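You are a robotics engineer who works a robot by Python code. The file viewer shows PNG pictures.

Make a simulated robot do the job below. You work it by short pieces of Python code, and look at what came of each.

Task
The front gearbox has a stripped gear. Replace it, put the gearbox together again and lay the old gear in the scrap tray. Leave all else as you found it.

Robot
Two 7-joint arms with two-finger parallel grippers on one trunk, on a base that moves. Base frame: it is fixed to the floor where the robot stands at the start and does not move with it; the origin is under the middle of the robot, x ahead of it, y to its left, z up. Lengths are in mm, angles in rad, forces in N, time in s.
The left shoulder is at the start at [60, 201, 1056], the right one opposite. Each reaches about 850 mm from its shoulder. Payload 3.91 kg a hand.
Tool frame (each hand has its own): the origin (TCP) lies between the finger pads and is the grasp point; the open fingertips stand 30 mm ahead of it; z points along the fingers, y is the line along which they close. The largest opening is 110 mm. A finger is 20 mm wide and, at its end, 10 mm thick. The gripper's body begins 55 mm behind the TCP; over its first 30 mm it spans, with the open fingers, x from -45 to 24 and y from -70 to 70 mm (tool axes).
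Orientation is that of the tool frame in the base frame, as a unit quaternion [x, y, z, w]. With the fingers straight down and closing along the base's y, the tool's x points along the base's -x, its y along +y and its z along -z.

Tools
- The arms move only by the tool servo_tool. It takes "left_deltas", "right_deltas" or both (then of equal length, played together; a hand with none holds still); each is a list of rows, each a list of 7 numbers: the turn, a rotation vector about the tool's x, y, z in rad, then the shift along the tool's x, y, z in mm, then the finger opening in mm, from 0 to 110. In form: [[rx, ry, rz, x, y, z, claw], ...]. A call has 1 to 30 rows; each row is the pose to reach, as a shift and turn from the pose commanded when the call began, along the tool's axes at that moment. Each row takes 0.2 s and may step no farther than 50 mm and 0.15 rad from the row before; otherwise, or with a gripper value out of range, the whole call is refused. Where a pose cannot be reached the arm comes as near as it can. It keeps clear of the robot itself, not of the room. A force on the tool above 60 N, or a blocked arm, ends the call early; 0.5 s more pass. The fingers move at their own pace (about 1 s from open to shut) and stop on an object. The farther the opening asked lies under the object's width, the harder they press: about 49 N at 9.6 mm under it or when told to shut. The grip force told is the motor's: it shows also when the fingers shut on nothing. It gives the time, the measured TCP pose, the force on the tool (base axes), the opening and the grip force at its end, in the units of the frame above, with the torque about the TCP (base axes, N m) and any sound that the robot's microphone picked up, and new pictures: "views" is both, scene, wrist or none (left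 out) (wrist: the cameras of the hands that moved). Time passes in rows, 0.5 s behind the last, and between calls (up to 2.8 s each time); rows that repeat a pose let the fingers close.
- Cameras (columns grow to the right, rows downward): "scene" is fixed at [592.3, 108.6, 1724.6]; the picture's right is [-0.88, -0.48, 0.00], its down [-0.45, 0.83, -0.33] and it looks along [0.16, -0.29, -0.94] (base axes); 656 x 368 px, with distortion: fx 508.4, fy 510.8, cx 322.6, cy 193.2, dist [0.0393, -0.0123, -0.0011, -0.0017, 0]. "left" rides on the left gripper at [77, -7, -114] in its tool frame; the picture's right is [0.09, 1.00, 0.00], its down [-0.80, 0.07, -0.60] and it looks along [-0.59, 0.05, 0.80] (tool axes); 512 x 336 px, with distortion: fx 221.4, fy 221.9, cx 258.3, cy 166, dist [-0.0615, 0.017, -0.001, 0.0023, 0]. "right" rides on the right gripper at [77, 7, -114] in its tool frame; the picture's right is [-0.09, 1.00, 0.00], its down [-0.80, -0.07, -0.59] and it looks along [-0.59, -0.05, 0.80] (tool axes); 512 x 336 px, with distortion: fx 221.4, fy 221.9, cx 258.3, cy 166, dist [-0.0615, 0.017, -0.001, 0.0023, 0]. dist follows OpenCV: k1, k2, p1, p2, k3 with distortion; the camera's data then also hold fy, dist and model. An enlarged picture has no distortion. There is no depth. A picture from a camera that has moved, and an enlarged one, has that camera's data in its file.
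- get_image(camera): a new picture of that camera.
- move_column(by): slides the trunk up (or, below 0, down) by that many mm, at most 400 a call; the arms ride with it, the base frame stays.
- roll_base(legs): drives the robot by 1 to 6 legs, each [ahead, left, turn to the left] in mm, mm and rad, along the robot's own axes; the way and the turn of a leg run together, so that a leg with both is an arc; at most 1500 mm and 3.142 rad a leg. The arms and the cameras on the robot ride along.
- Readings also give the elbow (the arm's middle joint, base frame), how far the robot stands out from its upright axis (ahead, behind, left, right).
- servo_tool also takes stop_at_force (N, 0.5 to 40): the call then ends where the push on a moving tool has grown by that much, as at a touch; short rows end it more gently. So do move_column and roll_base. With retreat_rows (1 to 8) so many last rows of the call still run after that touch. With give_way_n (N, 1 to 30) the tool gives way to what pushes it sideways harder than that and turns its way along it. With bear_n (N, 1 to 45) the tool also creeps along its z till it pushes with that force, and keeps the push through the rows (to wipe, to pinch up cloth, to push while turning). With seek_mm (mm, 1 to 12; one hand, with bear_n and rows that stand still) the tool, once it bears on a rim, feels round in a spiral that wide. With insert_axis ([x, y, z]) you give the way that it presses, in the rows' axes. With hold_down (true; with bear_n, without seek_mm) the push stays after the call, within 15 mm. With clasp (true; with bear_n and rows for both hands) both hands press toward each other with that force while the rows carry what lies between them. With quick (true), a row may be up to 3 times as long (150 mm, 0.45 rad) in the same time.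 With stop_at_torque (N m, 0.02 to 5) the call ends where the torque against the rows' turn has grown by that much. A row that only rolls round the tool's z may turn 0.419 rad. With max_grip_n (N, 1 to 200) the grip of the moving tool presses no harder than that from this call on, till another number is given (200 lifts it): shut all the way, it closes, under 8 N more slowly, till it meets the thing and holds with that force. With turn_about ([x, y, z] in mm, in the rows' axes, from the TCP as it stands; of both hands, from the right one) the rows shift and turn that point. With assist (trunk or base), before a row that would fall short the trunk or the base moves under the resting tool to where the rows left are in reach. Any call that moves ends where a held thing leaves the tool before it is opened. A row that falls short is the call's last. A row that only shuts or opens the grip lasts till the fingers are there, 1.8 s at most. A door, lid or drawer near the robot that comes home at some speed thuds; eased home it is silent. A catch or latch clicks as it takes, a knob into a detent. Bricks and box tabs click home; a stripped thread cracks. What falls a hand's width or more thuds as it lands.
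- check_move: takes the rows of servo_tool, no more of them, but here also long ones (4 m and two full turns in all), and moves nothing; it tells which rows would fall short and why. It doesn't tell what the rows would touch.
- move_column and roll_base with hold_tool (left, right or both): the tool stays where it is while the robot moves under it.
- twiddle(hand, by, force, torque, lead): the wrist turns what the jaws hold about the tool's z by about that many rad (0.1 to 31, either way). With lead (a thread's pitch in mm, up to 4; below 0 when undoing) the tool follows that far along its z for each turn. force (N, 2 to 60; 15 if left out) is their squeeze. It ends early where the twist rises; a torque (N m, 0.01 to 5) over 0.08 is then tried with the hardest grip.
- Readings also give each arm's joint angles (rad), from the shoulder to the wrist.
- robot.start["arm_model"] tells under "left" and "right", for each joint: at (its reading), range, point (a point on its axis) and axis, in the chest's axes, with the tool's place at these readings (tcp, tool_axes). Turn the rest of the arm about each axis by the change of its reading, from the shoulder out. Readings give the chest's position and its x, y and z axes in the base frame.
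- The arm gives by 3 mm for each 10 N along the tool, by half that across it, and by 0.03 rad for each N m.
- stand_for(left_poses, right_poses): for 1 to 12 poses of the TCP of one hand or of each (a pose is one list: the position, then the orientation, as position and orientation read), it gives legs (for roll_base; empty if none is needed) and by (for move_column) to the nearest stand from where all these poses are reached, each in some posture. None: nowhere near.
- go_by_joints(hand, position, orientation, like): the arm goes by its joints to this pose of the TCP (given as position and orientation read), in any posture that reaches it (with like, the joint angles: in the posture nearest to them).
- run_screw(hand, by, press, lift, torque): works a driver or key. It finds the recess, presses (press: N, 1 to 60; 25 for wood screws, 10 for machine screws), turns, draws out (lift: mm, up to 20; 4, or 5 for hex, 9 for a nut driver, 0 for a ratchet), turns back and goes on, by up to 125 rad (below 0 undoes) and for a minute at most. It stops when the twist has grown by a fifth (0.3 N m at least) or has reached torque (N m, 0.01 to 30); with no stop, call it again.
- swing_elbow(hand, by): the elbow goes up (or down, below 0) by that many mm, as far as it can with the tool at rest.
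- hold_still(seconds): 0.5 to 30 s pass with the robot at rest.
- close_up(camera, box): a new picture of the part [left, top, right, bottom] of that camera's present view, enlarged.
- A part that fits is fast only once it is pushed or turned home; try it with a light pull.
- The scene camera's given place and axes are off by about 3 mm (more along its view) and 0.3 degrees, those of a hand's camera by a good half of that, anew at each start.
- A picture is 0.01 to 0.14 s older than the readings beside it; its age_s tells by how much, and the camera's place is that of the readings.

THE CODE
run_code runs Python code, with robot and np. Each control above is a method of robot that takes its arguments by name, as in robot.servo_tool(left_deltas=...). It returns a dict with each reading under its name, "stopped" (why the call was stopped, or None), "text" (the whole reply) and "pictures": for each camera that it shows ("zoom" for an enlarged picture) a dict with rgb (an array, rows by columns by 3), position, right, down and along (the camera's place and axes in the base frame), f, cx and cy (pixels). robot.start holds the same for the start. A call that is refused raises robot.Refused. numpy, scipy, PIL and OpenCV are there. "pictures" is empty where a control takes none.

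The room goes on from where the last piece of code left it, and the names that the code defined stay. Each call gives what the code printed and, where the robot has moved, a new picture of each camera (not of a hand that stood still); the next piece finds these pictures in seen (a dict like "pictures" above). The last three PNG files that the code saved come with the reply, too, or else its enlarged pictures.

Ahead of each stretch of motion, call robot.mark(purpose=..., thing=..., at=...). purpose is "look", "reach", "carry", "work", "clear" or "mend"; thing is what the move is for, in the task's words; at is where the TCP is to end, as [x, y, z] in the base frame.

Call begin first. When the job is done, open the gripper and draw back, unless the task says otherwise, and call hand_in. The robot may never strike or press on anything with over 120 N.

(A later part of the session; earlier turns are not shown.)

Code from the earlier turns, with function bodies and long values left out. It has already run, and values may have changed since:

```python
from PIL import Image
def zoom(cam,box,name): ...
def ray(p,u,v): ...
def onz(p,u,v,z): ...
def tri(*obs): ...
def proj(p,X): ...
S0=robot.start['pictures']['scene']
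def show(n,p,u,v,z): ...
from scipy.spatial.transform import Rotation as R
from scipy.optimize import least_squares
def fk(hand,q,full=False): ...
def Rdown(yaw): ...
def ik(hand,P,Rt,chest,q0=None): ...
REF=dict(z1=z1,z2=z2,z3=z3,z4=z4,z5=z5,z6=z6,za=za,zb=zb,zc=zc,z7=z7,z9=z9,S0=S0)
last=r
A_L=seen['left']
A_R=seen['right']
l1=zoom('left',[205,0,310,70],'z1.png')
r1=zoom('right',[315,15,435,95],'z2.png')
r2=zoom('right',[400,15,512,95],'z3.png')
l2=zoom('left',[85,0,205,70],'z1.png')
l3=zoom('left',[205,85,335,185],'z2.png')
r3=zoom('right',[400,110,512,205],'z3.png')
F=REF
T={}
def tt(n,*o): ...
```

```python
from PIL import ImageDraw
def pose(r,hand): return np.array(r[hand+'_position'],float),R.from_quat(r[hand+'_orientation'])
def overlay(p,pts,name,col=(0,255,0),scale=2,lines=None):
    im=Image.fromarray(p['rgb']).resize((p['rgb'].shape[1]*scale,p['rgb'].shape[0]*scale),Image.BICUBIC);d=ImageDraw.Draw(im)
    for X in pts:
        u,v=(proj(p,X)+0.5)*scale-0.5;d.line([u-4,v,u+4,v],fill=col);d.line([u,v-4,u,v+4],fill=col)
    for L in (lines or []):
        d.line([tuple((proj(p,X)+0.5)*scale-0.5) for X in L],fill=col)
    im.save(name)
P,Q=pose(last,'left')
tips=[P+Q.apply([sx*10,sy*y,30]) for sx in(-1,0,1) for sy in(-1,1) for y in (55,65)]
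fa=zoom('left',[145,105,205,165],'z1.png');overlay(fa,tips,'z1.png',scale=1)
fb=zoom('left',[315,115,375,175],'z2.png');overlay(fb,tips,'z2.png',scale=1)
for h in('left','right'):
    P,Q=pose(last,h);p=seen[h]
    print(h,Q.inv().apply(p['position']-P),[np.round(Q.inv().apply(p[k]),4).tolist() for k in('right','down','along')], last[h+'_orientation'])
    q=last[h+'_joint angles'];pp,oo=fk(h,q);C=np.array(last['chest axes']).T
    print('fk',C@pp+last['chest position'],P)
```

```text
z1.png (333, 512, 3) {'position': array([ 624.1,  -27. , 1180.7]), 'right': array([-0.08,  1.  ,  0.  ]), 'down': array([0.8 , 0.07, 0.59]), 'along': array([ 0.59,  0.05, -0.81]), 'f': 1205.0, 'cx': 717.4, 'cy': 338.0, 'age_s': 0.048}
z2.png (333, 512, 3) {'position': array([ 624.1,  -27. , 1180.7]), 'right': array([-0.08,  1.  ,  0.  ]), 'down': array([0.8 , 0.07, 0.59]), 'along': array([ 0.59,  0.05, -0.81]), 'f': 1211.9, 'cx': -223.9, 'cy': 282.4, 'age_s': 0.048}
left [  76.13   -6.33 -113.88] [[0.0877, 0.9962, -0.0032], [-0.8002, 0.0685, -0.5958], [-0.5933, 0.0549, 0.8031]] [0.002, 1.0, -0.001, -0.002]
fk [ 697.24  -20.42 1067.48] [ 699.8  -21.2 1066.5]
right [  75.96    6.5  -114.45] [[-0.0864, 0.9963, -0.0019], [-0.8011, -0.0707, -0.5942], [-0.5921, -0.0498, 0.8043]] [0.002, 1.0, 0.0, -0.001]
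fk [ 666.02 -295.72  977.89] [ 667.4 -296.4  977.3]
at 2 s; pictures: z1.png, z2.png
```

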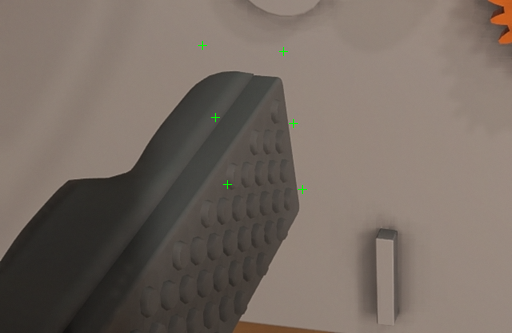

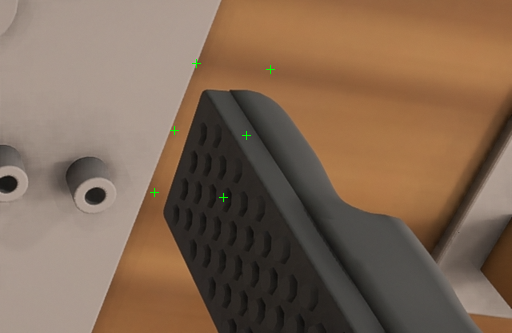

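```python
s5,c5=np.sin(np.radians(5)),np.cos(np.radians(5));st,ct=0.5947,np.sqrt(1-0.5947**2)
MOUNT={}
for h,sg in(('left',1),('right',-1)):
    rt=np.array([sg*s5,c5,0]);al=np.array([-st*c5,sg*st*s5,ct]);dn=np.cross(al,rt)
    MOUNT[h]=(np.array([76.9,-sg*6.73,-114.]),R.from_matrix(np.c_[rt,dn,al]))
def tcp_from(p,h):
    Rc=R.from_matrix(np.c_[p['right'],p['down'],p['along']]);Q=Rc*MOUNT[h][1].inv()
    return np.array(p['position'])-Q.apply(MOUNT[h][0]),Q
def cur(h):
    return tcp_from(robot.get_image(camera=h)['pictures'][h],h)
def yaw_of(Q):
    x=Q.apply([1,0,0]);return np.degrees(np.arctan2(-x[1],-x[0]))
def tilt_of(Q): return np.degrees(Q.apply([0,0,1])[:2])
def Rd(deg): return Rdown(np.radians(deg))
OPEN={'left':110.,'right':110.}
def rounded(pts,rad):
    pts=[np.array(p,float) for p in pts];out=[pts[0]]
    for i in range(1,len(pts)-1):
        a,b,c=pts[i-1:i+2];la,lc=np.linalg.norm(a-b),np.linalg.norm(c-b)
        if la<1e-6 or lc<1e-6: continue
        rr=rad[i-1] if np.ndim(rad) else rad
        r_=min(rr,la*(1 if i==1 else .5),lc*(1 if i==len(pts)-2 else .5))
        p0=b+(a-b)/la*r_;p2=b+(c-b)/lc*r_
        for t in np.linspace(0,1,12): out.append((1-t)**2*p0+2*t*(1-t)*b+t*t*p2)
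    out.append(pts[-1]);return np.array(out)
def plan(h,wps,Qt=None,op=None,v=160,rad=25,rot=(0,1),opw=(0,1),start=None,nmin=2):
    P0,Q0=start or cur(h)
    Qt=Q0 if Qt is None else (Rd(Qt) if np.isscalar(Qt) else Qt)
    path=rounded([P0]+list(wps),rad);s=np.r_[0,np.cumsum(np.linalg.norm(np.diff(path,axis=0),axis=1))]
    rv=(Q0.inv()*Qt).as_rotvec();o0=OPEN[h];o1=o0 if op is None else op
    n=max(nmin,int(np.ceil(1.3*s[-1]/(v*0.2))))
    while True:
        t=np.arange(1,n+1)/n;f=0.4*t+0.6*(0.5-0.5*np.cos(np.pi*t))
        rows=[]
        for fi in f:
            X=np.array([np.interp(fi*s[-1],s,path[:,k]) for k in range(3)])
            a=np.clip((fi-rot[0])/(rot[1]-rot[0]),0,1);b=np.clip((fi-opw[0])/(opw[1]-opw[0]),0,1)
            rows.append(np.r_[rv*a,Q0.inv().apply(X-P0),(o0+(o1-o0)*b) if abs(o1-o0)>25 else (o1 if b>0 else o0)])
        rows=np.array(rows);d=np.diff(np.vstack([np.zeros(7),rows]),axis=0)
        if (np.linalg.norm(d[:,:3],axis=1).max()<0.145 and np.linalg.norm(d[:,3:6],axis=1).max()<48) or n>=30: break
        n+=1
    return rows
def rep(r,h):
    print(h,'t',r['t'],'stop',r['stopped'],'F',r[h+'_wrist_force'],'T',r[h+'_torque'],'open',r[h+'_opening'],'grip',r[h+'_finger_force'])
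    std=('t:','left_','right_','trunk travel','robot x','stands out','chest')
    for ln in r['text'].split('\n'):
        if not ln.startswith(std): print('   >',ln)
def send(h,rows,**k):
    global last
    rows=np.array(rows,float);r=robot.servo_tool(**{h+'_deltas':rows.tolist()},**k);last=r
    OPEN[h]=float(rows[-1][6]);rep(r,h)
    P,Q=cur(h);print('   tcp',P,'yaw %.2f'%yaw_of(Q),'tilt',tilt_of(Q),'read',r[h+'_position'])
    return r
def go(h,wps,Qt=None,op=None,v=160,rad=25,rot=(0,1),opw=(0,1),nmin=2,**k):
    return send(h,plan(h,wps,Qt,op,v,rad,rot,opw,nmin=nmin),**k)
print(cur('left')[0],cur('right')[0])
YL=-93.9
robot.mark(purpose='reach',thing='input knob',at=[654.5,-30.5,960])
rows=plan('left',[[654.5,-30.5,960]],YL,45)
print(len(rows),robot.check_move(left_deltas=rows.tolist())['text'])
r=send('left',rows)
print(r['left_joint angles'])
```

```text
[ 700.7   -20.38 1066.49] [ 668.3  -296.36  977.7 ]
16 every row is in reach
left t 7.1 stop None F [-0.7, 0.0, 0.6] T [0.01, -0.01, 0.0] open 44.9 grip 0.0
   > left joints allow a turn about the tool's z of: [2.618, -5.236]
   tcp [654.5  -30.76 962.65] yaw -93.91 tilt [-0.29 -0.04] read [652.3, -31.2, 962.5]
[-0.22, 0.497, 0.265, 1.943, -0.541, 0.96, -0.799]
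at 7 s; pictures: scene, left
```

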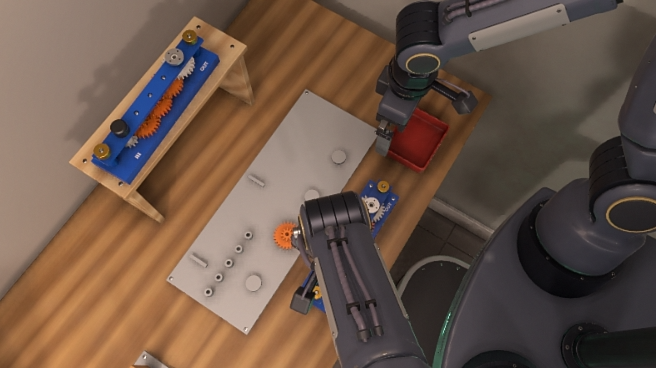

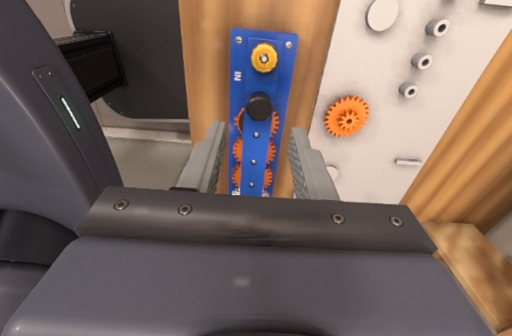

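```python
b1=zoom('left',[215,22,310,92],'z1.png')
b2=zoom('left',[215,85,305,150],'z2.png')
b3=zoom('left',[310,10,460,145],'z3.png')
```

```text
z1.png (333, 512, 3) {'position': array([ 653.6,   46.5, 1076.6]), 'right': array([ 1.  ,  0.02, -0.01]), 'down': array([ 0.02, -0.8 ,  0.6 ]), 'along': array([ 0.01, -0.6 , -0.8 ]), 'f': 1008.5, 'cx': 237.6, 'cy': 670.7, 'age_s': 0.037}
z2.png (333, 512, 3) {'position': array([ 653.6,   46.5, 1076.6]), 'right': array([ 1.  ,  0.02, -0.01]), 'down': array([ 0.02, -0.8 ,  0.6 ]), 'along': array([ 0.01, -0.6 , -0.8 ]), 'f': 1121.4, 'cx': 247.7, 'cy': 413.4, 'age_s': 0.037}
z3.png (333, 512, 3) {'position': array([ 653.6,   46.5, 1076.6]), 'right': array([ 1.  ,  0.02, -0.01]), 'down': array([ 0.02, -0.8 ,  0.6 ]), 'along': array([ 0.01, -0.6 , -0.8 ]), 'f': 518.9, 'cx': -51.9, 'cy': 382.0, 'age_s': 0.037}
at 7 s; pictures: z1.png, z2.png, z3.png
```

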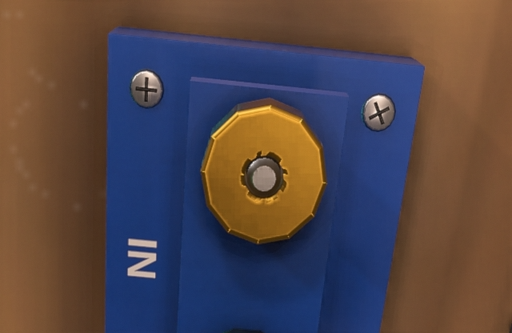

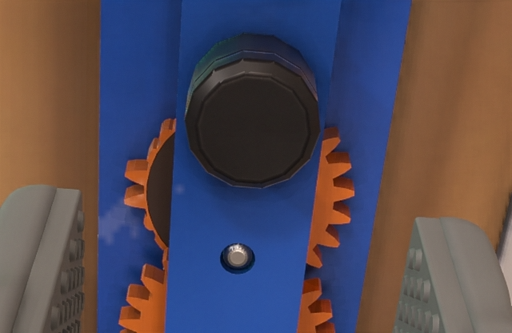

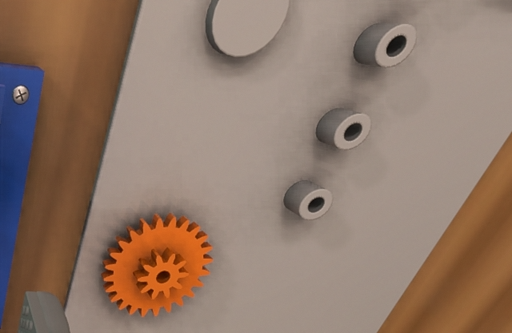

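```python
OBS=[]
def ob(n,cam,p,u,v): OBS.append((n,cam,{k:x for k,x in p.items() if k!='rgb'},u,v))
def obs(cam,p,**k):
    for n,(u,v) in k.items(): ob(n,cam,p,u,v)
obs('scene',F['z1'],pin1=(329,56),studIN=(202,251),knob=(273,135),scrINn=(256,327),scrINf=(131,246))
obs('scene',F['z3'],pin2=(331,154),pin3=(386,68))
obs('scene',F['z2'],studOUT=(400,58),flh1=(361,176),flh2=(351,134),flh3=(309,143),flh4=(319,184),scrOUTn=(453,124),scrOUTf=(334,54))
obs('scene',F['z4'],spare=(340,181))
obs('scene',F['zb'],sock0=(385,66),sock1=(342,126),sock2=(299,187),sock3=(255,250),sock4=(210,315),disc0=(408,275),plscrew=(47,255))
obs('scene',F['zc'],disc2=(336,279),disc3=(453,105))
obs('left',F['z7'],scrOUTn=(77,116),studOUT=(52,191))
obs('left',F['z9'],scrOUTn=(427,158),studOUT=(394,261))
obs('left',F['za'],scrINn=(420,143),pin1=(55,263))
obs('left',l1,pin1=(116,162),studIN=(399,217),knob=(242,195),scrINn=(420,105),scrINf=(383,286))
obs('left',l2,pin2=(484,150),pin3=(364,130),studOUT=(65,83),flh1=(218,67),flh2=(187,105),flh3=(231,153),flh4=(262,118),scrOUTf=(152,166))
obs('left',l3,spare=(130,76),sock0=(192,188),sock1=(247,196),sock2=(302,203),sock3=(356,210),sock4=(409,217),disc0=(335,102),plscrew=(393,307))
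obs('right',r1,pin3=(476,201),studOUT=(176,221),flh1=(374,166),flh2=(313,216),flh3=(342,262),flh4=(402,215),scrOUTn=(107,77),scrOUTf=(75,273))
obs('right',r2,pin1=(443,196),pin2=(294,201),pin3=(147,204))
obs('right',r3,spare=(221,117),sock0=(229,226),sock1=(298,225),sock2=(367,223),sock3=(437,222),disc0=(451,101),plscrew=(407,316))
obs('right',A_R,disc3=(306.5,141.5))
obs('left',A_L,disc3=(119.5,91),disc2=(178.5,98.5))
obs('left',b1,studIN=(264,178),scrINn=(146,89),scrINf=(379,112))
obs('left',b2,knob=(252,130),pin1=(237,256))
obs('left',b3,spare=(163,277),sock0=(316,204),sock1=(353,131),sock2=(396,45))
COR={c:np.zeros(6) for c in('scene','left','right')}
def fix(p,cam,c=None):
    c=COR[cam] if c is None else c
    M=np.c_[p['right'],p['down'],p['along']];q=dict(p)
    q['position']=np.array(p['position'])+M@c[:3];M2=M@R.from_rotvec(c[3:]/1000).as_matrix()
    q['right'],q['down'],q['along']=M2.T
    return q
def ba(verbose=True):
    names=sorted({o[0] for o in OBS if sum(x[0]==o[0] for x in OBS)>1});idx={n:i for i,n in enumerate(names)};cams=['scene','left','right']
    O=[o for o in OBS if o[0] in idx]
    x0=np.r_[np.concatenate([COR[c] for c in cams]),np.concatenate([tri(*[(fix(o[2],o[1]),o[3],o[4]) for o in O if o[0]==n])[0] for n in names])]
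    pri=np.r_[[3,3,5,5,5,5],[1.7]*3+[3]*3,[1.7]*3+[3]*3]
    def f(x):
        res=[]
        for n,cam,p,u,v in O:
            k=cams.index(cam);X=x[18+3*idx[n]:21+3*idx[n]];q=fix(p,cam,x[6*k:6*k+6])
            dist=np.dot(X-q['position'],q['along']);sg=np.hypot(0.7 if p['f']>600 or p['f']<300 else 0.7,0.12*p['f']/dist)
            res+=list((proj(q,X)-[u,v])/sg)
        return np.r_[res,x[:18]/pri]
    s=least_squares(f,x0,loss='soft_l1')
    for k,c in enumerate(cams): COR[c]=s.x[6*k:6*k+6]
    cov=np.linalg.inv(s.jac.T@s.jac);sd=np.sqrt(np.diag(cov))
    for n in names: T[n]=s.x[18+3*idx[n]:21+3*idx[n]]
    if verbose:
        for k,c in enumerate(cams): print(c,COR[c],'sd',sd[6*k:6*k+6])
        for n in names: print(n,T[n],sd[18+3*idx[n]:21+3*idx[n]])
    rs=s.fun[:-18].reshape(-1,2);print('rms',np.sqrt((rs**2).mean()))
    for o,e in zip(O,rs):
        if np.abs(e).max()>2.5: print('  big',o[0],o[1],o[3],o[4],e)
ba()
```

```text
scene [-1.35  0.82 -6.68 -3.97 -0.32 -0.18] sd [2.1  2.19 1.61 2.44 2.33 1.01]
left [-0.12 -1.49  0.5   1.1   1.93 -0.41] sd [0.45 0.96 1.15 1.59 1.42 1.13]
right [ 0.83  0.46 -0.57 -0.49  0.5  -1.96] sd [0.74 0.94 1.16 2.24 2.2  1.8 ]
disc0 [766.72  45.39 834.19] [0.35 0.39 1.64]
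disc2 [ 754.75 -144.48  830.16] [1.3  1.88 6.48]
disc3 [ 747.97 -237.88  833.75] [0.57 0.93 2.56]
flh1 [ 636.17 -164.04  884.28] [0.2  0.34 1.47]
flh2 [ 645.48 -174.77  884.65] [0.22 0.34 1.48]
flh3 [ 656.15 -165.43  884.75] [0.2  0.33 1.46]
flh4 [ 646.95 -154.76  884.49] [0.19 0.32 1.45]
knob [655.3  -28.52 890.12] [0.23 0.25 1.66]
pin1 [652.8  -62.55 872.72] [0.17 0.25 1.43]
pin2 [650.72 -96.49 872.35] [0.22 0.32 1.46]
pin3 [ 648.39 -130.78  872.67] [0.18 0.3  1.45]
plscrew [900.05 107.33 827.51] [0.6  0.42 1.8 ]
scrINf [682.27  17.08 840.22] [0.21 0.22 1.94]
scrINn [634.5   20.23 839.56] [0.17 0.21 1.48]
scrOUTf [ 666.74 -213.44  839.5 ] [0.3  0.42 1.64]
scrOUTn [ 619.02 -210.49  839.47] [0.27 0.41 1.58]
sock0 [818.03 -22.83 841.45] [0.34 0.29 1.57]
sock1 [820.26   6.91 841.39] [0.35 0.28 1.58]
sock2 [822.22  36.64 841.19] [0.37 0.27 1.61]
sock3 [824.09  66.34 841.41] [0.4  0.34 1.66]
sock4 [826.04  96.32 841.17] [0.6  0.39 2.05]
spare [756.21 -56.1  848.23] [0.23 0.28 1.52]
studIN [657.8   12.66 885.9 ] [0.21 0.21 1.79]
studOUT [ 643.23 -205.89  885.84] [0.22 0.37 1.5 ]
rms 0.49343357347782646
at 7 s; pictures: none, as the robot has not moved
```

```python
def fx(p,cam='left'): return fix(p,cam)
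U=(T['studIN']-T['studOUT']);U[2]=0;U/=np.linalg.norm(U);V=np.array([U[1],-U[0],0]);print('axis deg',np.degrees(np.arctan2(U[0],U[1])))
YL=-90-np.degrees(np.arctan2(U[0],U[1]))
K=np.array([655.15,-28.55,0])
for z in (874,876,878,884,888,890,892): print(z,proj(fx(b2),K+U*11+[0,0,z]),proj(fx(b2),K-U*11+[0,0,z]))
print('bridge corners',[onz(fx(b1),u,v,874) for u,v in[(190,81),(347,98)]])
# fingertip geometry from the wide-open pictures
P,Q=tcp_from(fa,'left')
for near in ((281,78,204,90),(299,208,163,213)):
    oa,da=ray(fx(fa),*near[:2]);ob_,db=ray(fx(fb),*near[2:])
    oa=Q.inv().apply(oa-P);da=Q.inv().apply(da);db=Q.inv().apply(db)
    print(oa+da*(-55-oa[1])/da[1],oa+db*(55-oa[1])/db[1])
robot.mark(purpose='reach',thing='input knob',at=[655.2,-28.5,906])
r=go('left',[[655.15,-28.55,906]],YL,36,v=90)
c1=zoom('left',[200,90,320,200],'z1.png')
```

```text
axis deg 3.8136126940141466
874 [257.94  36.7 ] [247.26 152.22]
876 [257.98  40.35] [247.22 156.53]
878 [258.02  44.07] [247.18 160.9 ]
884 [258.15  55.58] [247.05 174.43]
888 [258.24  63.59] [246.95 183.81]
890 [258.29  67.69] [246.91 188.61]
892 [258.34  71.87] [246.86 193.49]
bridge corners [array([644.9 ,  25.53, 874.  ]), array([672.32,  23.52, 874.  ])]
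[ 10.58 -55.    26.49] [ 9.78 55.   28.43]
[ -8.11 -55.    26.66] [-9.33 55.   28.48]
left t 8.5 stop None F [-0.3, 0.6, 0.5] T [0.03, 0.01, -0.01] open 35.8 grip 0.1
   > left joints allow a turn about the tool's z of: [2.618, -5.236]
   tcp [653.39 -29.56 903.33] yaw -93.85 tilt [ 0.22 -0.09] read [651.8, -30.1, 903.6]
z1.png (333, 512, 3) {'position': array([ 651.4,   47.8, 1017.2]), 'right': array([1.  , 0.02, 0.  ]), 'down': array([ 0.01, -0.8 ,  0.6 ]), 'along': array([ 0.01, -0.6 , -0.8 ]), 'f': 664.9, 'cx': 251.2, 'cy': 230.1, 'age_s': 0.04}
at 9 s; pictures: scene, left, z1.png
```

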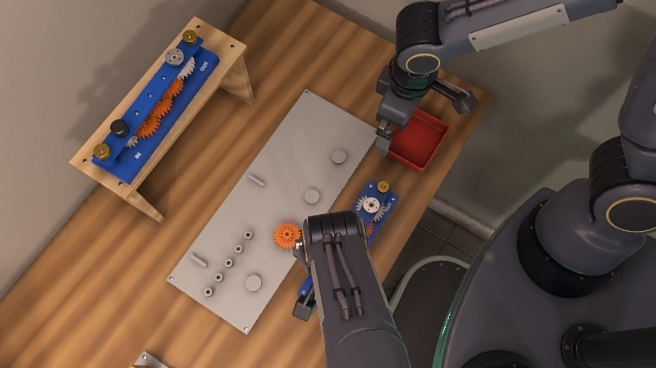

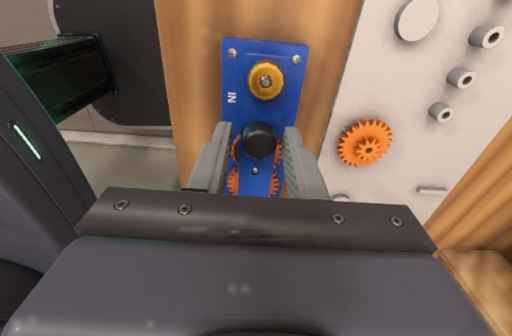

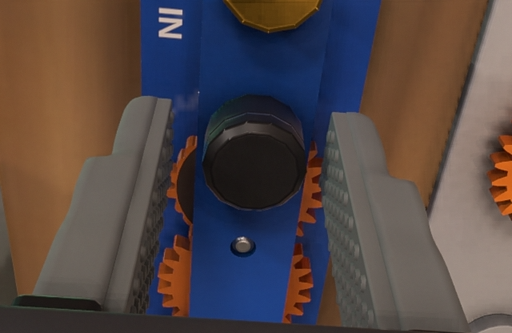

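```python
for i in range(3):
    g=robot.get_image(camera='left');P,Q=tcp_from(g['pictures']['left'],'left');print(P,yaw_of(Q),tilt_of(Q),g['text'][:100])
print(tcp_from(c1,'left')[0],tcp_from(seen['left'],'left')[0],tcp_from(b1,'left')[0])
obs('left',c1,knob=(254,171),pin1=(242.5,244))
c2=zoom('left',[215,30,315,110],'z2.png')
print(proj(fx(c1),T['knob']),proj(fx(c1),T['pin1']),[proj(fx(c2),T[n]) for n in('studIN','scrINn','scrINf')])
```

```text
[653.39 -29.56 903.33] -93.8457348932587 [ 0.22 -0.09] taken
[653.39 -29.56 903.33] -93.8457348932587 [ 0.22 -0.09] taken
[653.39 -29.56 903.33] -93.8457348932587 [ 0.22 -0.09] taken
[653.39 -29.56 903.33] [653.39 -29.56 903.33] [654.5  -30.76 962.65]
z2.png (333, 512, 3) {'position': array([ 651.4,   47.8, 1017.2]), 'right': array([1.  , 0.02, 0.  ]), 'down': array([ 0.01, -0.8 ,  0.6 ]), 'along': array([ 0.01, -0.6 , -0.8 ]), 'f': 891.0, 'cx': 229.4, 'cy': 558.3, 'age_s': 0.04}
[259.01 172.45] [245.33 245.47] [array([265.47, 216.67]), array([126.66,  95.21]), array([392.77, 121.43])]
at 9 s; pictures: z2.png
```

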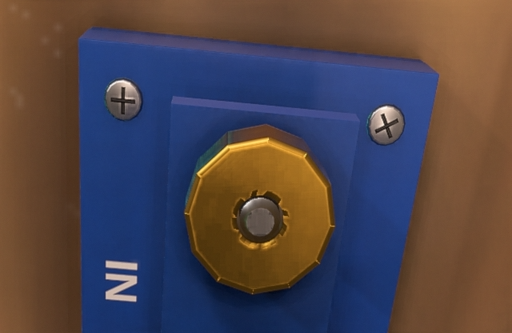

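```python
obs('left',c2,studIN=(259,220),scrINn=(123,99),scrINf=(386,124))
FOBS=[]  # (cam,pic,u,v,sx,sy,opening)
def meta(p): return {k:x for k,x in p.items() if k!='rgb'}
FOBS+=[('left',meta(fa),281,78,1,-1,110),('left',meta(fa),299,208,-1,-1,110),('left',meta(fb),204,90,1,1,110),('left',meta(fb),163,213,-1,1,110),
       ('left',meta(b2),80,190,1,-1,44.9),('left',meta(b2),415,218,1,1,44.9),('left',meta(c1),171,99,1,-1,35.8),('left',meta(c1),330,112,1,1,35.8)]
VIEW={};FING=np.array([9.5,27.5,0.])
def vkey(cam,p): return (cam,)+tuple(np.round(p['position'],1))
def vfix(p,cam,c=None,w=None):
    q=p
    if cam!='scene':
        w=VIEW.get(vkey(cam,p)) if w is None else w
        if w is not None:
            P,Q=tcp_from(p,cam);dR=R.from_rotvec(w[3:]/1000).as_matrix();q=dict(p)
            q['position']=P+w[:3]+dR@(np.array(p['position'])-P)
            for k in('right','down','along'): q[k]=dR@p[k]
    return fix(q,cam,c)
def fx(p,cam='left'): return vfix(p,cam)
def vtcp(p,cam='left'):
    P,Q=tcp_from(p,cam);w=VIEW.get(vkey(cam,p),np.zeros(6));return P+w[:3],R.from_rotvec(w[3:]/1000)*Q
def ba(verbose=True):
    global FING
    names=sorted({o[0] for o in OBS if len({vkey(x[1],x[2]) for x in OBS if x[0]==o[0]})>1});idx={n:i for i,n in enumerate(names)};cams=['scene','left','right']
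    O=[o for o in OBS if o[0] in idx];vs=sorted({vkey(o[1],o[2]) for o in O if o[1]!='scene'});vi={v:i for i,v in enumerate(vs)}
    nv=21+6*len(vs)
    x0=np.r_[np.concatenate([COR[c] for c in cams]),FING,np.concatenate([VIEW.get(v,np.zeros(6)) for v in vs]),np.concatenate([T[n] if n in T else tri(*[(vfix(o[2],o[1]),o[3],o[4]) for o in O if o[0]==n])[0] for n in names])]
    pri=np.r_[[3,3,5,5,5,5],[1.7]*3+[3]*3,[1.7]*3+[3]*3,[1,1.5,1],([1.]*3+[2.5]*3)*len(vs)];mu=np.zeros(nv);mu[18:21]=[9.7,28.5,0]
    groups={}
    for j,o in enumerate(O): groups.setdefault(vkey(o[1],o[2]),[]).append(j)
    def f(x):
        res=np.zeros((len(O),2))
        for key,js in groups.items():
            cam=key[0];k=cams.index(cam);w=None if cam=='scene' else x[21+6*vi[key]:27+6*vi[key]]
            q0=vfix(O[js[0]][2],cam,x[6*k:6*k+6],w)
            for j in js:
                n,_,p,u,v=O[j];X=x[nv+3*idx[n]:nv+3+3*idx[n]];q=dict(p);q.update({a:q0[a] for a in('position','right','down','along')})
                dist=np.dot(X-q['position'],q['along']);res[j]=(proj(q,X)-[u,v])/np.hypot(0.6,0.1*p['f']/dist)
        fr=[]
        for cam,p,u,v,sx,sy,op in FOBS:
            k=cams.index(cam);P,Q=tcp_from(p,cam);q=fix(p,cam,x[6*k:6*k+6])
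            fr+=list((proj(q,P+Q.apply([sx*x[18],sy*(op/2+x[20]),x[19]]))-[u,v])/(0.25*p['f']/150))
        return np.r_[res.ravel(),fr,(x[:nv]-mu)/pri]
    s=least_squares(f,x0,max_nfev=8)
    for k,c in enumerate(cams): COR[c]=s.x[6*k:6*k+6]
    FING=s.x[18:21]
    for v in vs: VIEW[v]=s.x[21+6*vi[v]:27+6*vi[v]]
    sd=np.sqrt(np.diag(np.linalg.inv(s.jac.T@s.jac)))
    for n in names: T[n]=s.x[nv+3*idx[n]:nv+3+3*idx[n]]
    if verbose:
        for k,c in enumerate(cams): print(c,COR[c],'sd',sd[6*k:6*k+6])
        print('finger',FING,sd[18:21],s.fun[2*len(O):2*len(O)+2*len(FOBS)])
        for v in vs: print(v[0],np.array(v[1:]),VIEW[v])
        for n in names: print(n,T[n],sd[nv+3*idx[n]:nv+3+3*idx[n]])
    rs=s.fun[:2*len(O)].reshape(-1,2);print('rms',np.sqrt((rs**2).mean()))
    for o,e in zip(O,rs):
        if np.abs(e).max()>2.5: print('  big',o[0],o[1],o[3],o[4],e)
import time;t0=time.time();ba();print(time.time()-t0)
P,Q=vtcp(c1);print('tcp',P,yaw_of(Q),tilt_of(Q),'knob in tool',Q.inv().apply(T['knob']-P))
```

```text
scene [-1.03  0.77 -7.68 -3.91 -0.39  0.77] sd [1.86 1.91 2.21 2.15 2.16 1.81]
left [ 0.54 -1.4  -0.02  1.41  0.63  0.02] sd [0.32 0.67 0.9  1.94 1.8  1.48]
right [ 0.51  0.05 -0.82 -1.11 -0.83 -1.37] sd [1.25 1.11 1.17 2.36 2.43 2.26]
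finger [ 9.57 28.99  0.74] [0.13 1.05 0.19] [-0.61 -0.24 -0.65  0.22 -0.49 -0.01 -0.22 -0.26  0.5   0.18 -0.19 -0.48  0.93  0.39  0.95  0.16]
left [ 360.    84.5 1181.1] [ 0.14 -0.04 -0.51 -0.    0.67  0.24]
left [ 624.1  -27.  1180.7] [ 0.17 -0.68 -0.4   1.18 -0.16 -0.02]
left [ 651.4   47.8 1017.2] [ 0.33  0.6   0.99 -0.11  0.27 -0.18]
left [ 653.6   46.5 1076.6] [-0.5  -0.28 -0.59  0.15 -0.09  0.34]
right [ 591.7 -289.6 1091.9] [-0.14  0.19  0.24 -1.22 -0.66  0.34]
disc0 [766.94  45.31 833.44] [0.83 0.68 1.59]
disc2 [ 754.77 -144.94  829.29] [1.36 1.78 5.63]
disc3 [ 747.81 -238.36  833.3 ] [0.92 1.15 1.95]
flh1 [ 635.87 -164.29  883.93] [0.61 0.81 1.36]
flh2 [ 645.19 -175.04  884.32] [0.63 0.83 1.37]
flh3 [ 655.88 -165.7   884.42] [0.63 0.81 1.36]
flh4 [ 646.67 -155.01  884.14] [0.61 0.79 1.35]
knob [655.17 -28.62 889.53] [0.58 0.59 1.38]
pin1 [652.67 -62.69 872.19] [0.58 0.63 1.35]
pin2 [650.5  -96.68 871.85] [0.6  0.68 1.37]
pin3 [ 648.16 -131.02  872.25] [0.6  0.74 1.37]
plscrew [900.59 107.25 826.77] [1.25 0.87 1.77]
scrINf [682.29  17.05 839.42] [0.66 0.6  1.71]
scrINn [634.4   20.22 838.97] [0.6  0.58 1.45]
scrOUTf [ 666.54 -213.82  838.99] [0.71 0.96 1.53]
scrOUTn [ 618.72 -210.83  839.01] [0.66 0.94 1.52]
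sock0 [818.21 -23.02 840.86] [0.94 0.7  1.54]
sock1 [820.49   6.74 840.77] [0.95 0.7  1.55]
sock2 [822.51  36.52 840.52] [0.97 0.7  1.58]
sock3 [824.42  66.26 840.71] [0.98 0.74 1.62]
sock4 [826.37  96.29 840.6 ] [1.06 0.78 1.87]
spare [756.25 -56.32 847.69] [0.77 0.68 1.46]
studIN [657.77  12.61 885.51] [0.59 0.57 1.49]
studOUT [ 642.92 -206.17  885.51] [0.65 0.91 1.39]
rms 0.557665098120735
5.23838996887207
tcp [653.71 -28.96 904.31] -93.85591032938322 [ 0.2 -0.1] knob in tool [ 0.45  1.38 14.78]
at 9 s; pictures: none, as the robot has not moved
```

```python
r=send('left',[[0,0,0,0.4,1.4,-1,30],[0,0,0,0.4,1.4,-1,0]],max_grip_n=25)
g0=zoom('left',[200,90,320,200],'z1.png')
robot.mark(purpose='work',thing='input knob',at=[655.2,-28.6,925])
r=send('left',[[0,0,0,0,0,-z,0] for z in (2,4,6,9,12,16,20)],stop_at_force=10)
g1=zoom('left',[200,90,320,200],'z2.png')
```

```text
left t 9.8 stop None F [-0.8, -1.0, 1.5] T [-0.04, 0.07, 0.0] open 23.3 grip 22.1
   > left joints allow a turn about the tool's z of: [2.618, -5.236]
   tcp [655.76 -30.56 905.63] yaw -93.85 tilt [ 0.15 -0.09] read [653.6, -29.7, 906.6]
z1.png (333, 512, 3) {'position': array([ 653.9,   46.8, 1019.5]), 'right': array([1.  , 0.02, 0.  ]), 'down': array([ 0.01, -0.8 ,  0.6 ]), 'along': array([ 0.01, -0.6 , -0.8 ]), 'f': 664.9, 'cx': 251.2, 'cy': 230.1, 'age_s': 0.042}
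left t 12.1 stop None F [-1.8, 0.1, 1.2] T [-0.09, 0.09, -0.04] open 23.3 grip 22.2
   > left joints allow a turn about the tool's z of: [2.618, -5.236]
   tcp [655.27 -28.6  925.89] yaw -93.85 tilt [ 0.16 -0.06] read [654.7, -29.1, 925.3]
z2.png (333, 512, 3) {'position': array([ 653.4,   48.7, 1039.8]), 'right': array([1.  , 0.02, 0.  ]), 'down': array([ 0.01, -0.8 ,  0.6 ]), 'along': array([ 0.01, -0.6 , -0.8 ]), 'f': 664.9, 'cx': 251.2, 'cy': 230.1, 'age_s': 0.047}
at 12 s; pictures: scene, left, z1.png, z2.png
```

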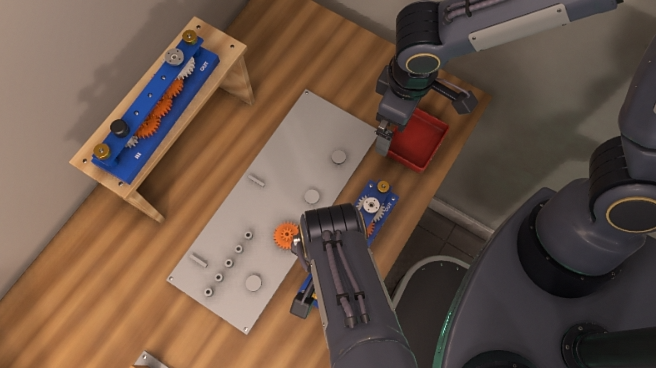

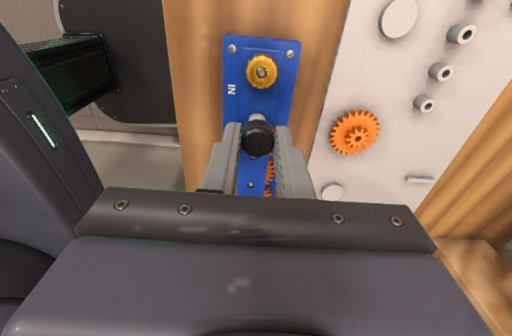

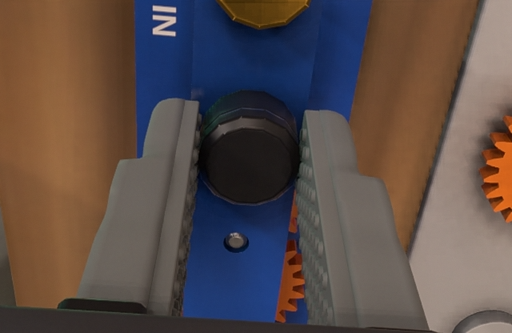

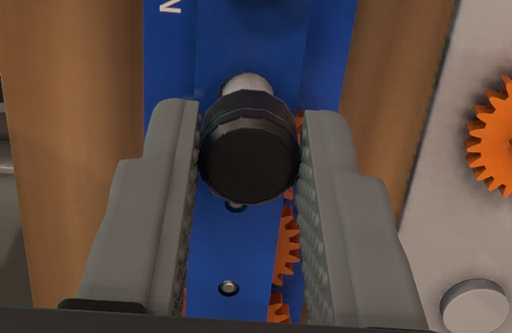

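```python
g2=zoom('left',[232,100,282,150],'z1.png')
q=fx(g2);K=np.array([655.15,-28.6,0])
L=[[K+[r_*np.cos(a),r_*np.sin(a),z] for a in np.linspace(0,2*np.pi,30)] for r_,z in((6,874),(6,884),(11.5,896))]
overlay(q,[],'z2.png',lines=L,scale=1)
```

```text
z1.png (333, 512, 3) {'position': array([ 653.4,   48.7, 1039.8]), 'right': array([1.  , 0.02, 0.  ]), 'down': array([ 0.01, -0.8 ,  0.6 ]), 'along': array([ 0.01, -0.6 , -0.8 ]), 'f': 1465.4, 'cx': 265.2, 'cy': 438.2, 'age_s': 0.047}
at 12 s; pictures: z1.png, z2.png
```

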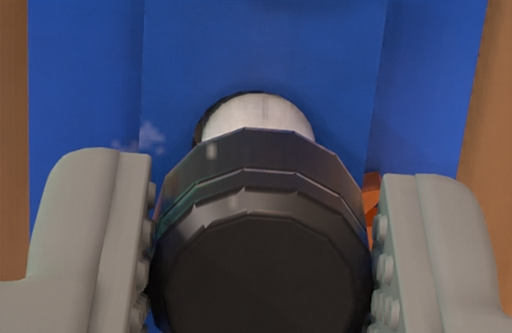

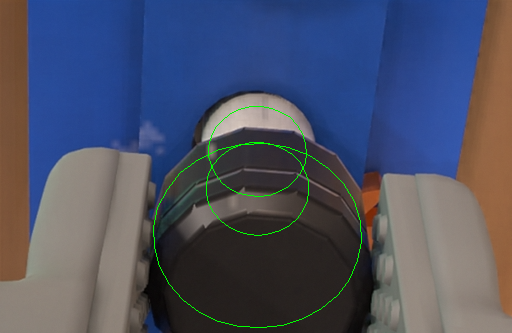

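```python
r=send('left',[[0,0,0,0,0,-z,0] for z in (2,4,7,10,14,18,22)],stop_at_force=5)
g2=zoom('left',[222,80,292,165],'z1.png')
```

```text
left t 13.3 stop stopped in row 3 (left hand): the force on the tool changed by as much as was asked; the commanded pose now lies on the row's line, as far along as the tool got F [-2.3, -2.6, -2.1] T [-0.1, 0.1, 0.01] open 23.3 grip 21.8
   > left joints allow a turn about the tool's z of: [2.618, -5.236]
   > stopped in row 3 (left hand): the force on the tool changed by as much as was asked; the commanded pose now lies on the row's line, as far along as the tool got
   tcp [654.89 -28.01 927.6 ] yaw -93.82 tilt [-0.1  -0.37] read [654.4, -29.4, 927.1]
z1.png (333, 512, 3) {'position': array([ 653.5,   49.9, 1041.1]), 'right': array([ 1.  ,  0.02, -0.  ]), 'down': array([ 0.02, -0.8 ,  0.6 ]), 'along': array([ 0.01, -0.6 , -0.8 ]), 'f': 860.0, 'cx': 261.5, 'cy': 336.5, 'age_s': 0.019}
at 13 s; pictures: scene, z1.png
```

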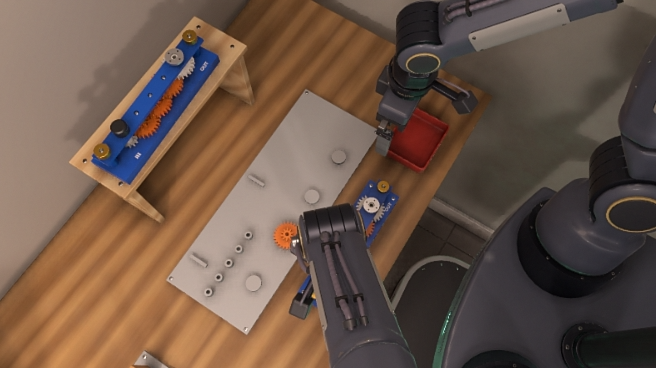

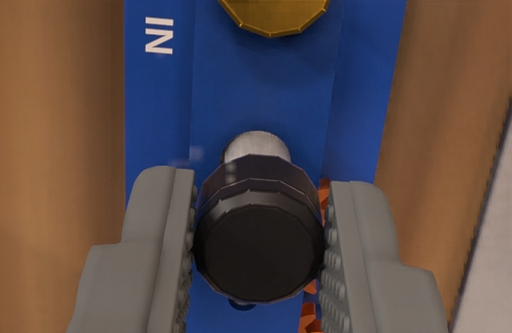

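```python
r=send('left',[[0,0,0,0,0,-z,0] for z in (1.5,3,4.5,6,8,10,13,16)],stop_at_force=15)
g2=zoom('left',[222,80,292,165],'z1.png')
```

```text
left t 15.2 stop None F [-0.2, 0.1, 0.2] T [-0.01, 0.0, 0.03] open 23.3 grip 22.3
   > left joints allow a turn about the tool's z of: [2.618, -5.236]
   > heard: pop
   tcp [656.76 -28.17 944.45] yaw -93.87 tilt [ 0.37 -0.25] read [655.0, -27.2, 943.0]
z1.png (333, 512, 3) {'position': array([ 654.5,   49.5, 1058.1]), 'right': array([1.  , 0.02, 0.01]), 'down': array([ 0.01, -0.8 ,  0.6 ]), 'along': array([ 0.02, -0.6 , -0.8 ]), 'f': 860.0, 'cx': 261.5, 'cy': 336.5, 'age_s': 0.039}
at 15 s; pictures: scene, left, z1.png
```

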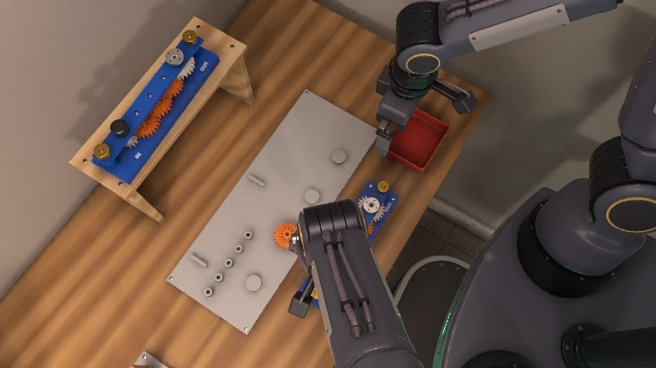

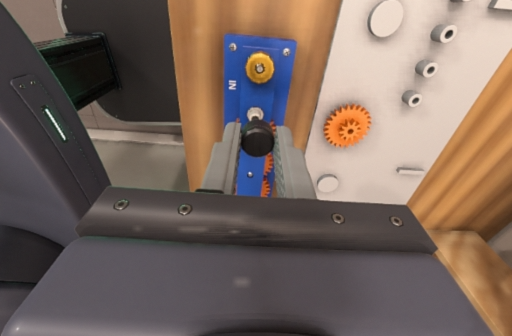

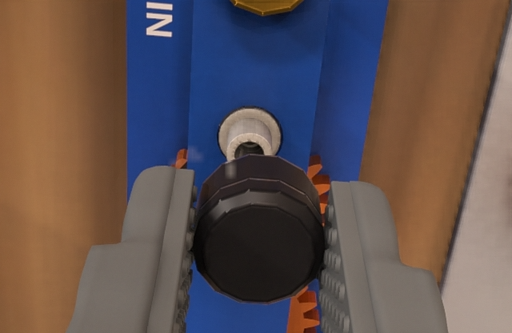

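```python
g3=zoom('left',[238,100,276,130],'z1.png')
g4=zoom('left',[215,25,310,95],'z2.png')
def circ(c,r_,n=40,Q=None):
    return [np.array(c,float)+(Q.apply([r_*np.cos(a),r_*np.sin(a),0]) if Q is not None else np.array([r_*np.cos(a),r_*np.sin(a),0])) for a in np.linspace(0,2*np.pi,n)]
def toolcam(p,cam='left'):
    P,Q=tcp_from(p,cam);q=fix(p,cam);q['position']=Q.inv().apply(q['position']-P)
    for k in('right','down','along'): q[k]=Q.inv().apply(q[k])
    return q
tq=toolcam(g2)
for z in (14,15,16,17,28,29,30,31): print(z,proj(tq,[11.8,0,z]),proj(tq,[-11.8,0,z]))
overlay(tq,[],'z3.png',lines=[circ([0,0,17.5],11.9),circ([0,0,30],11.9)],scale=2)
```

```text
z1.png (333, 512, 3) {'position': array([ 654.5,   49.5, 1058.1]), 'right': array([1.  , 0.02, 0.01]), 'down': array([ 0.01, -0.8 ,  0.6 ]), 'along': array([ 0.02, -0.6 , -0.8 ]), 'f': 2430.9, 'cx': 271.3, 'cy': 727.0, 'age_s': 0.039}
z2.png (333, 512, 3) {'position': array([ 654.5,   49.5, 1058.1]), 'right': array([1.  , 0.02, 0.01]), 'down': array([ 0.01, -0.8 ,  0.6 ]), 'along': array([ 0.02, -0.6 , -0.8 ]), 'f': 1011.0, 'cx': 237.5, 'cy': 657.9, 'age_s': 0.039}
14 [263.89 203.68] [252.28 320.  ]
15 [263.88 200.85] [252.32 316.83]
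16 [263.86 198.06] [252.36 313.68]
17 [263.84 195.29] [252.41 310.57]
28 [263.68 166.79] [252.86 278.34]
29 [263.66 164.36] [252.9  275.58]
30 [263.65 161.95] [252.94 272.85]
31 [263.63 159.58] [252.97 270.14]
at 15 s; pictures: z1.png, z2.png, z3.png
```

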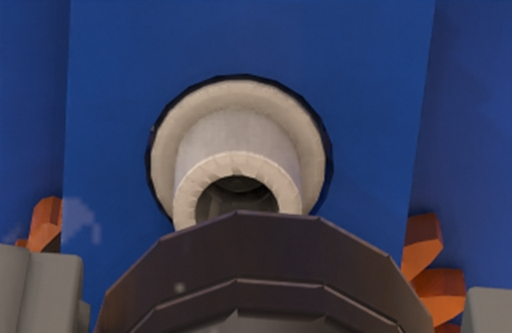

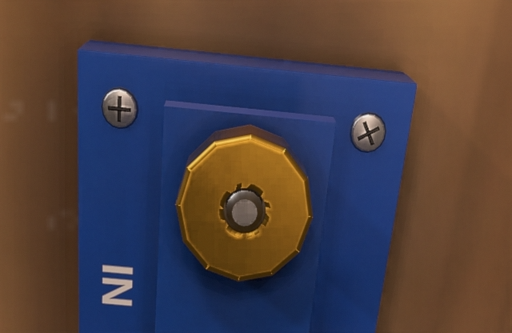

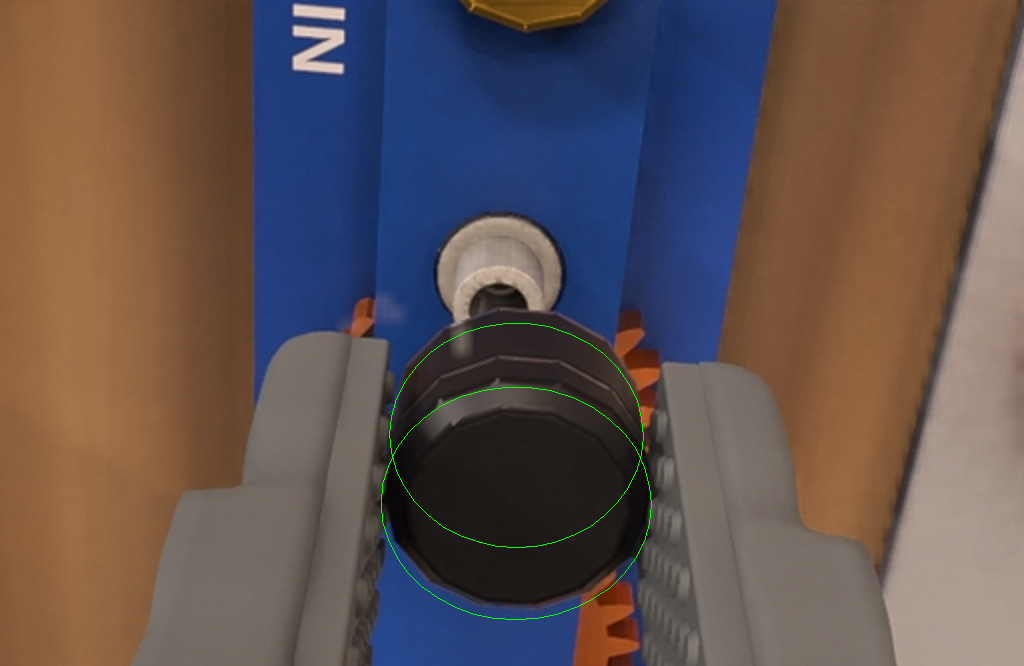

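```python
obs('left',g4,studIN=(245,213),scrINn=(119,108),scrINf=(368,132))
KNOB_IN_HAND=dict(pic=g2)
robot.mark(purpose='carry',thing='input knob',at=[765,92,858])
r=go('left',[[700,20,945],[765,92,915],[765,92,866]],YL,rad=40)
r=send('left',[[0,0,0,0,0,z,0] for z in (3,6,8,10,12,14)],stop_at_force=3)
h1=zoom('left',[200,90,320,200],'z1.png')
```

```text
left t 17.4 stop None F [1.0, 1.1, -0.5] T [0.01, 0.01, -0.01] open 23.3 grip 22.2
   > left joints allow a turn about the tool's z of: [2.094, -5.411]
   tcp [764.54  93.25 864.72] yaw -93.82 tilt [0.22 0.52] read [763.0, 93.0, 865.2]
left t 18.8 stop stopped in row 5 (left hand): the force on the tool changed by as much as was asked; the commanded pose now lies on the row's line, as far along as the tool got F [0.2, 0.2, 0.8] T [0.03, -0.01, 0.01] open 23.3 grip 22.2
   > left joints allow a turn about the tool's z of: [2.094, -5.411]
   > stopped in row 5 (left hand): the force on the tool changed by as much as was asked; the commanded pose now lies on the row's line, as far along as the tool got
   tcp [764.14  93.19 858.92] yaw -93.84 tilt [-0.11  0.28] read [762.9, 92.9, 859.4]
z1.png (333, 512, 3) {'position': array([762.8, 169.8, 973.3]), 'right': array([ 1.  ,  0.02, -0.  ]), 'down': array([ 0.02, -0.81,  0.59]), 'along': array([ 0.01, -0.59, -0.81]), 'f': 664.9, 'cx': 251.2, 'cy': 230.1, 'age_s': 0.046}
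at 19 s; pictures: scene, left, z1.png
```

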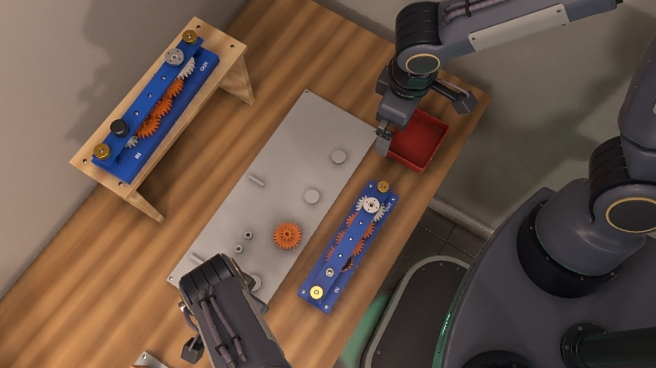

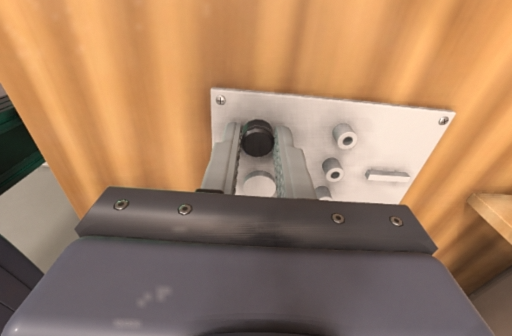

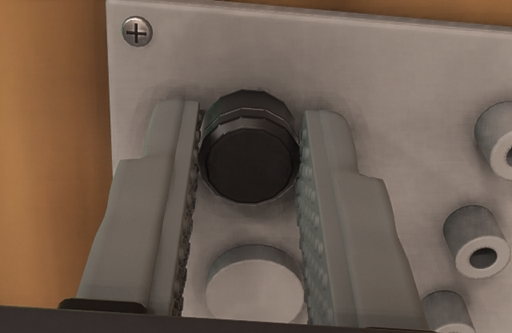

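```python
obs('left',h1,plFL=(137,31),sock3=(483,258))
obs('left',seen['left'],plscrew=(443.5,120.5),sock4=(347,141.5))
obs('left',l3,plFL=(489,56));obs('scene',S0,plFL=(246.5,329))
PARK={'knob':np.array([764.1,93.2,858.9])}
robot.mark(purpose='clear',thing='input knob',at=[764,93,900])
r=send('left',[[0,0,0,0,0,0,36]])
robot.mark(purpose='reach',thing='IN nut',at=[657.8,12.6,930])
r=go('left',[[764.3,93.1,935],[657.8,12.6,955],[657.8,12.6,930]],YL,36,rad=35)
n1=zoom('left',[205,70,315,180],'z1.png')
```

```text
left t 19.6 stop None F [-0.3, 0.5, 0.4] T [0.03, -0.01, 0.04] open 36.3 grip 0.0
   > left joints allow a turn about the tool's z of: [2.094, -5.411]
   tcp [764.11  92.67 859.23] yaw -93.85 tilt [-0.17  0.28] read [762.9, 92.4, 859.7]
left t 21.8 stop None F [0.1, 0.0, -0.7] T [0.04, 0.03, 0.0] open 36.3 grip 0.1
   > left joints allow a turn about the tool's z of: [2.618, -5.411]
   tcp [659.4   14.25 929.16] yaw -93.85 tilt [ 0.28 -0.04] read [656.8, 14.8, 930.0]
z1.png (333, 512, 3) {'position': array([ 657.3,   91.5, 1043.1]), 'right': array([1.  , 0.02, 0.  ]), 'down': array([ 0.01, -0.8 ,  0.6 ]), 'along': array([ 0.02, -0.6 , -0.8 ]), 'f': 662.8, 'cx': 251.3, 'cy': 290.7, 'age_s': 0.032}
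at 22 s; pictures: scene, left, z1.png
```

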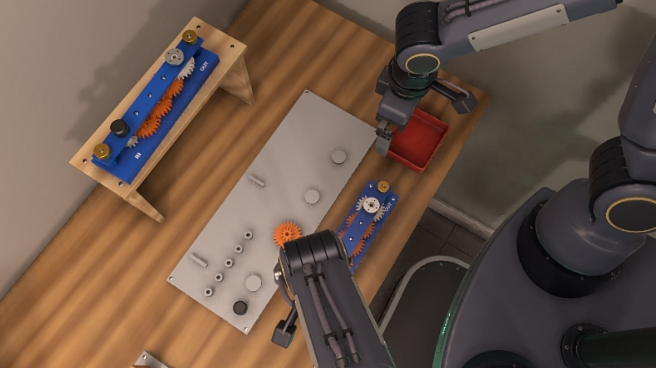

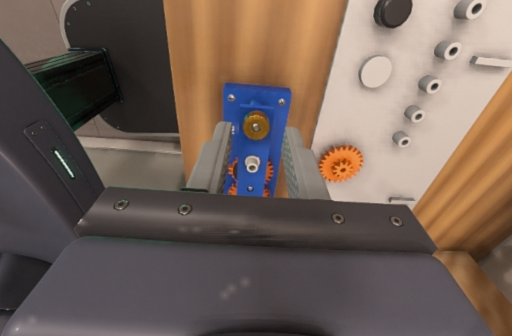

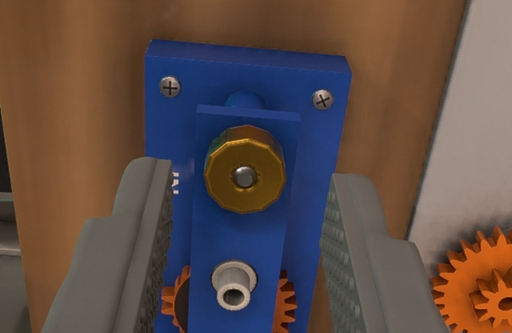

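```python
n2=zoom('left',[222,88,292,140],'z1.png')
n3=zoom('left',[222,145,282,195],'z2.png')
n4=zoom('left',[315,0,480,190],'z3.png')
```

```text
z1.png (333, 512, 3) {'position': array([ 657.3,   91.5, 1043.1]), 'right': array([1.  , 0.02, 0.  ]), 'down': array([ 0.01, -0.8 ,  0.6 ]), 'along': array([ 0.02, -0.6 , -0.8 ]), 'f': 1401.8, 'cx': 264.8, 'cy': 496.9, 'age_s': 0.032}
z2.png (333, 512, 3) {'position': array([ 657.3,   91.5, 1043.1]), 'right': array([1.  , 0.02, 0.  ]), 'down': array([ 0.01, -0.8 ,  0.6 ]), 'along': array([ 0.02, -0.6 , -0.8 ]), 'f': 1470.5, 'cx': 298.1, 'cy': 139.5, 'age_s': 0.032}
z3.png (333, 512, 3) {'position': array([ 657.3,   91.5, 1043.1]), 'right': array([1.  , 0.02, 0.  ]), 'down': array([ 0.01, -0.8 ,  0.6 ]), 'along': array([ 0.02, -0.6 , -0.8 ]), 'f': 370.4, 'cx': 42.9, 'cy': 290.5, 'age_s': 0.032}
at 22 s; pictures: z1.png, z2.png, z3.png
```

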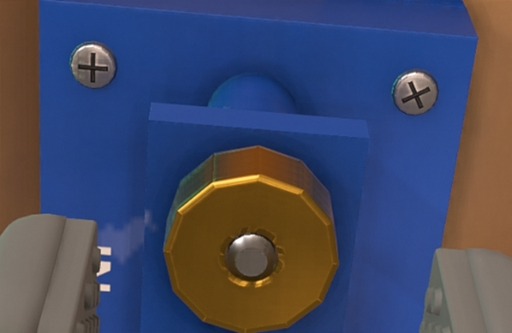

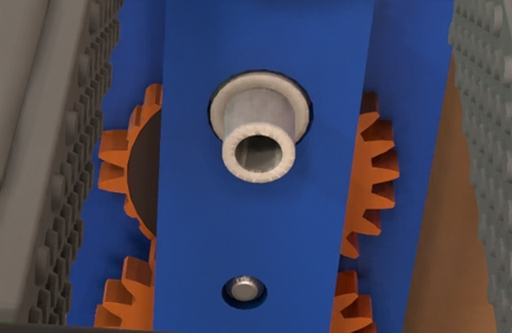

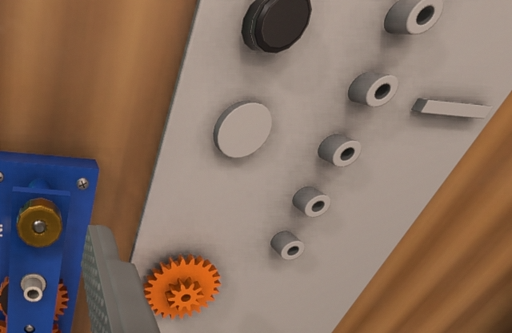

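```python
obs('left',n2,scrINn=(93,66),scrINf=(416,93),studIN=(252,261))
obs('left',n3,pin1=(244,291))
obs('left',n4,sock4=(425,14),sock3=(382,91),sock2=(347,154),sock1=(318,206),sock0=(293,250),spare=(186,298),disc0=(245,130))
ba(False)
for n in('studIN','pin1','pin2','pin3','studOUT','scrINn','scrINf','disc0','spare','plFL'): print(n,T[n])
print(COR['left'],FING)
P,Q=vtcp(n2);print('tcp',P,yaw_of(Q),tilt_of(Q),'stud in tool',Q.inv().apply(T['studIN']-P))
S=T['studIN'].copy()
overlay(fx(n2),[],'z1.png',lines=[circ([S[0],S[1],z],10.2) for z in(873.5,883.5)],scale=2)
K=T['pin1']+34*U
overlay(fx(n3),[],'z2.png',lines=[circ([K[0],K[1],882],5),circ([K[0],K[1],873.5],7.5),circ([T['pin1'][0],T['pin1'][1],873.5],3.5)],scale=2)
```

```text
rms 0.5441655767465399
studIN [657.87  12.6  885.49]
pin1 [652.74 -62.69 872.13]
pin2 [650.59 -96.67 871.8 ]
pin3 [ 648.26 -131.01  872.23]
studOUT [ 643.06 -206.14  885.5 ]
scrINn [634.42  20.26 838.83]
scrINf [682.33  17.09 839.04]
disc0 [767.13  45.55 832.95]
spare [756.35 -56.28 847.47]
plFL [739.3  118.39 826.56]
[ 0.42 -1.31  0.11  2.34  1.29  0.2 ] [ 9.56 29.08  0.73]
tcp [658.54  13.69 929.23] -93.88071643554808 [0.39 0.01] stud in tool [-1.15 -0.89 43.73]
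at 22 s; pictures: z1.png, z2.png
```

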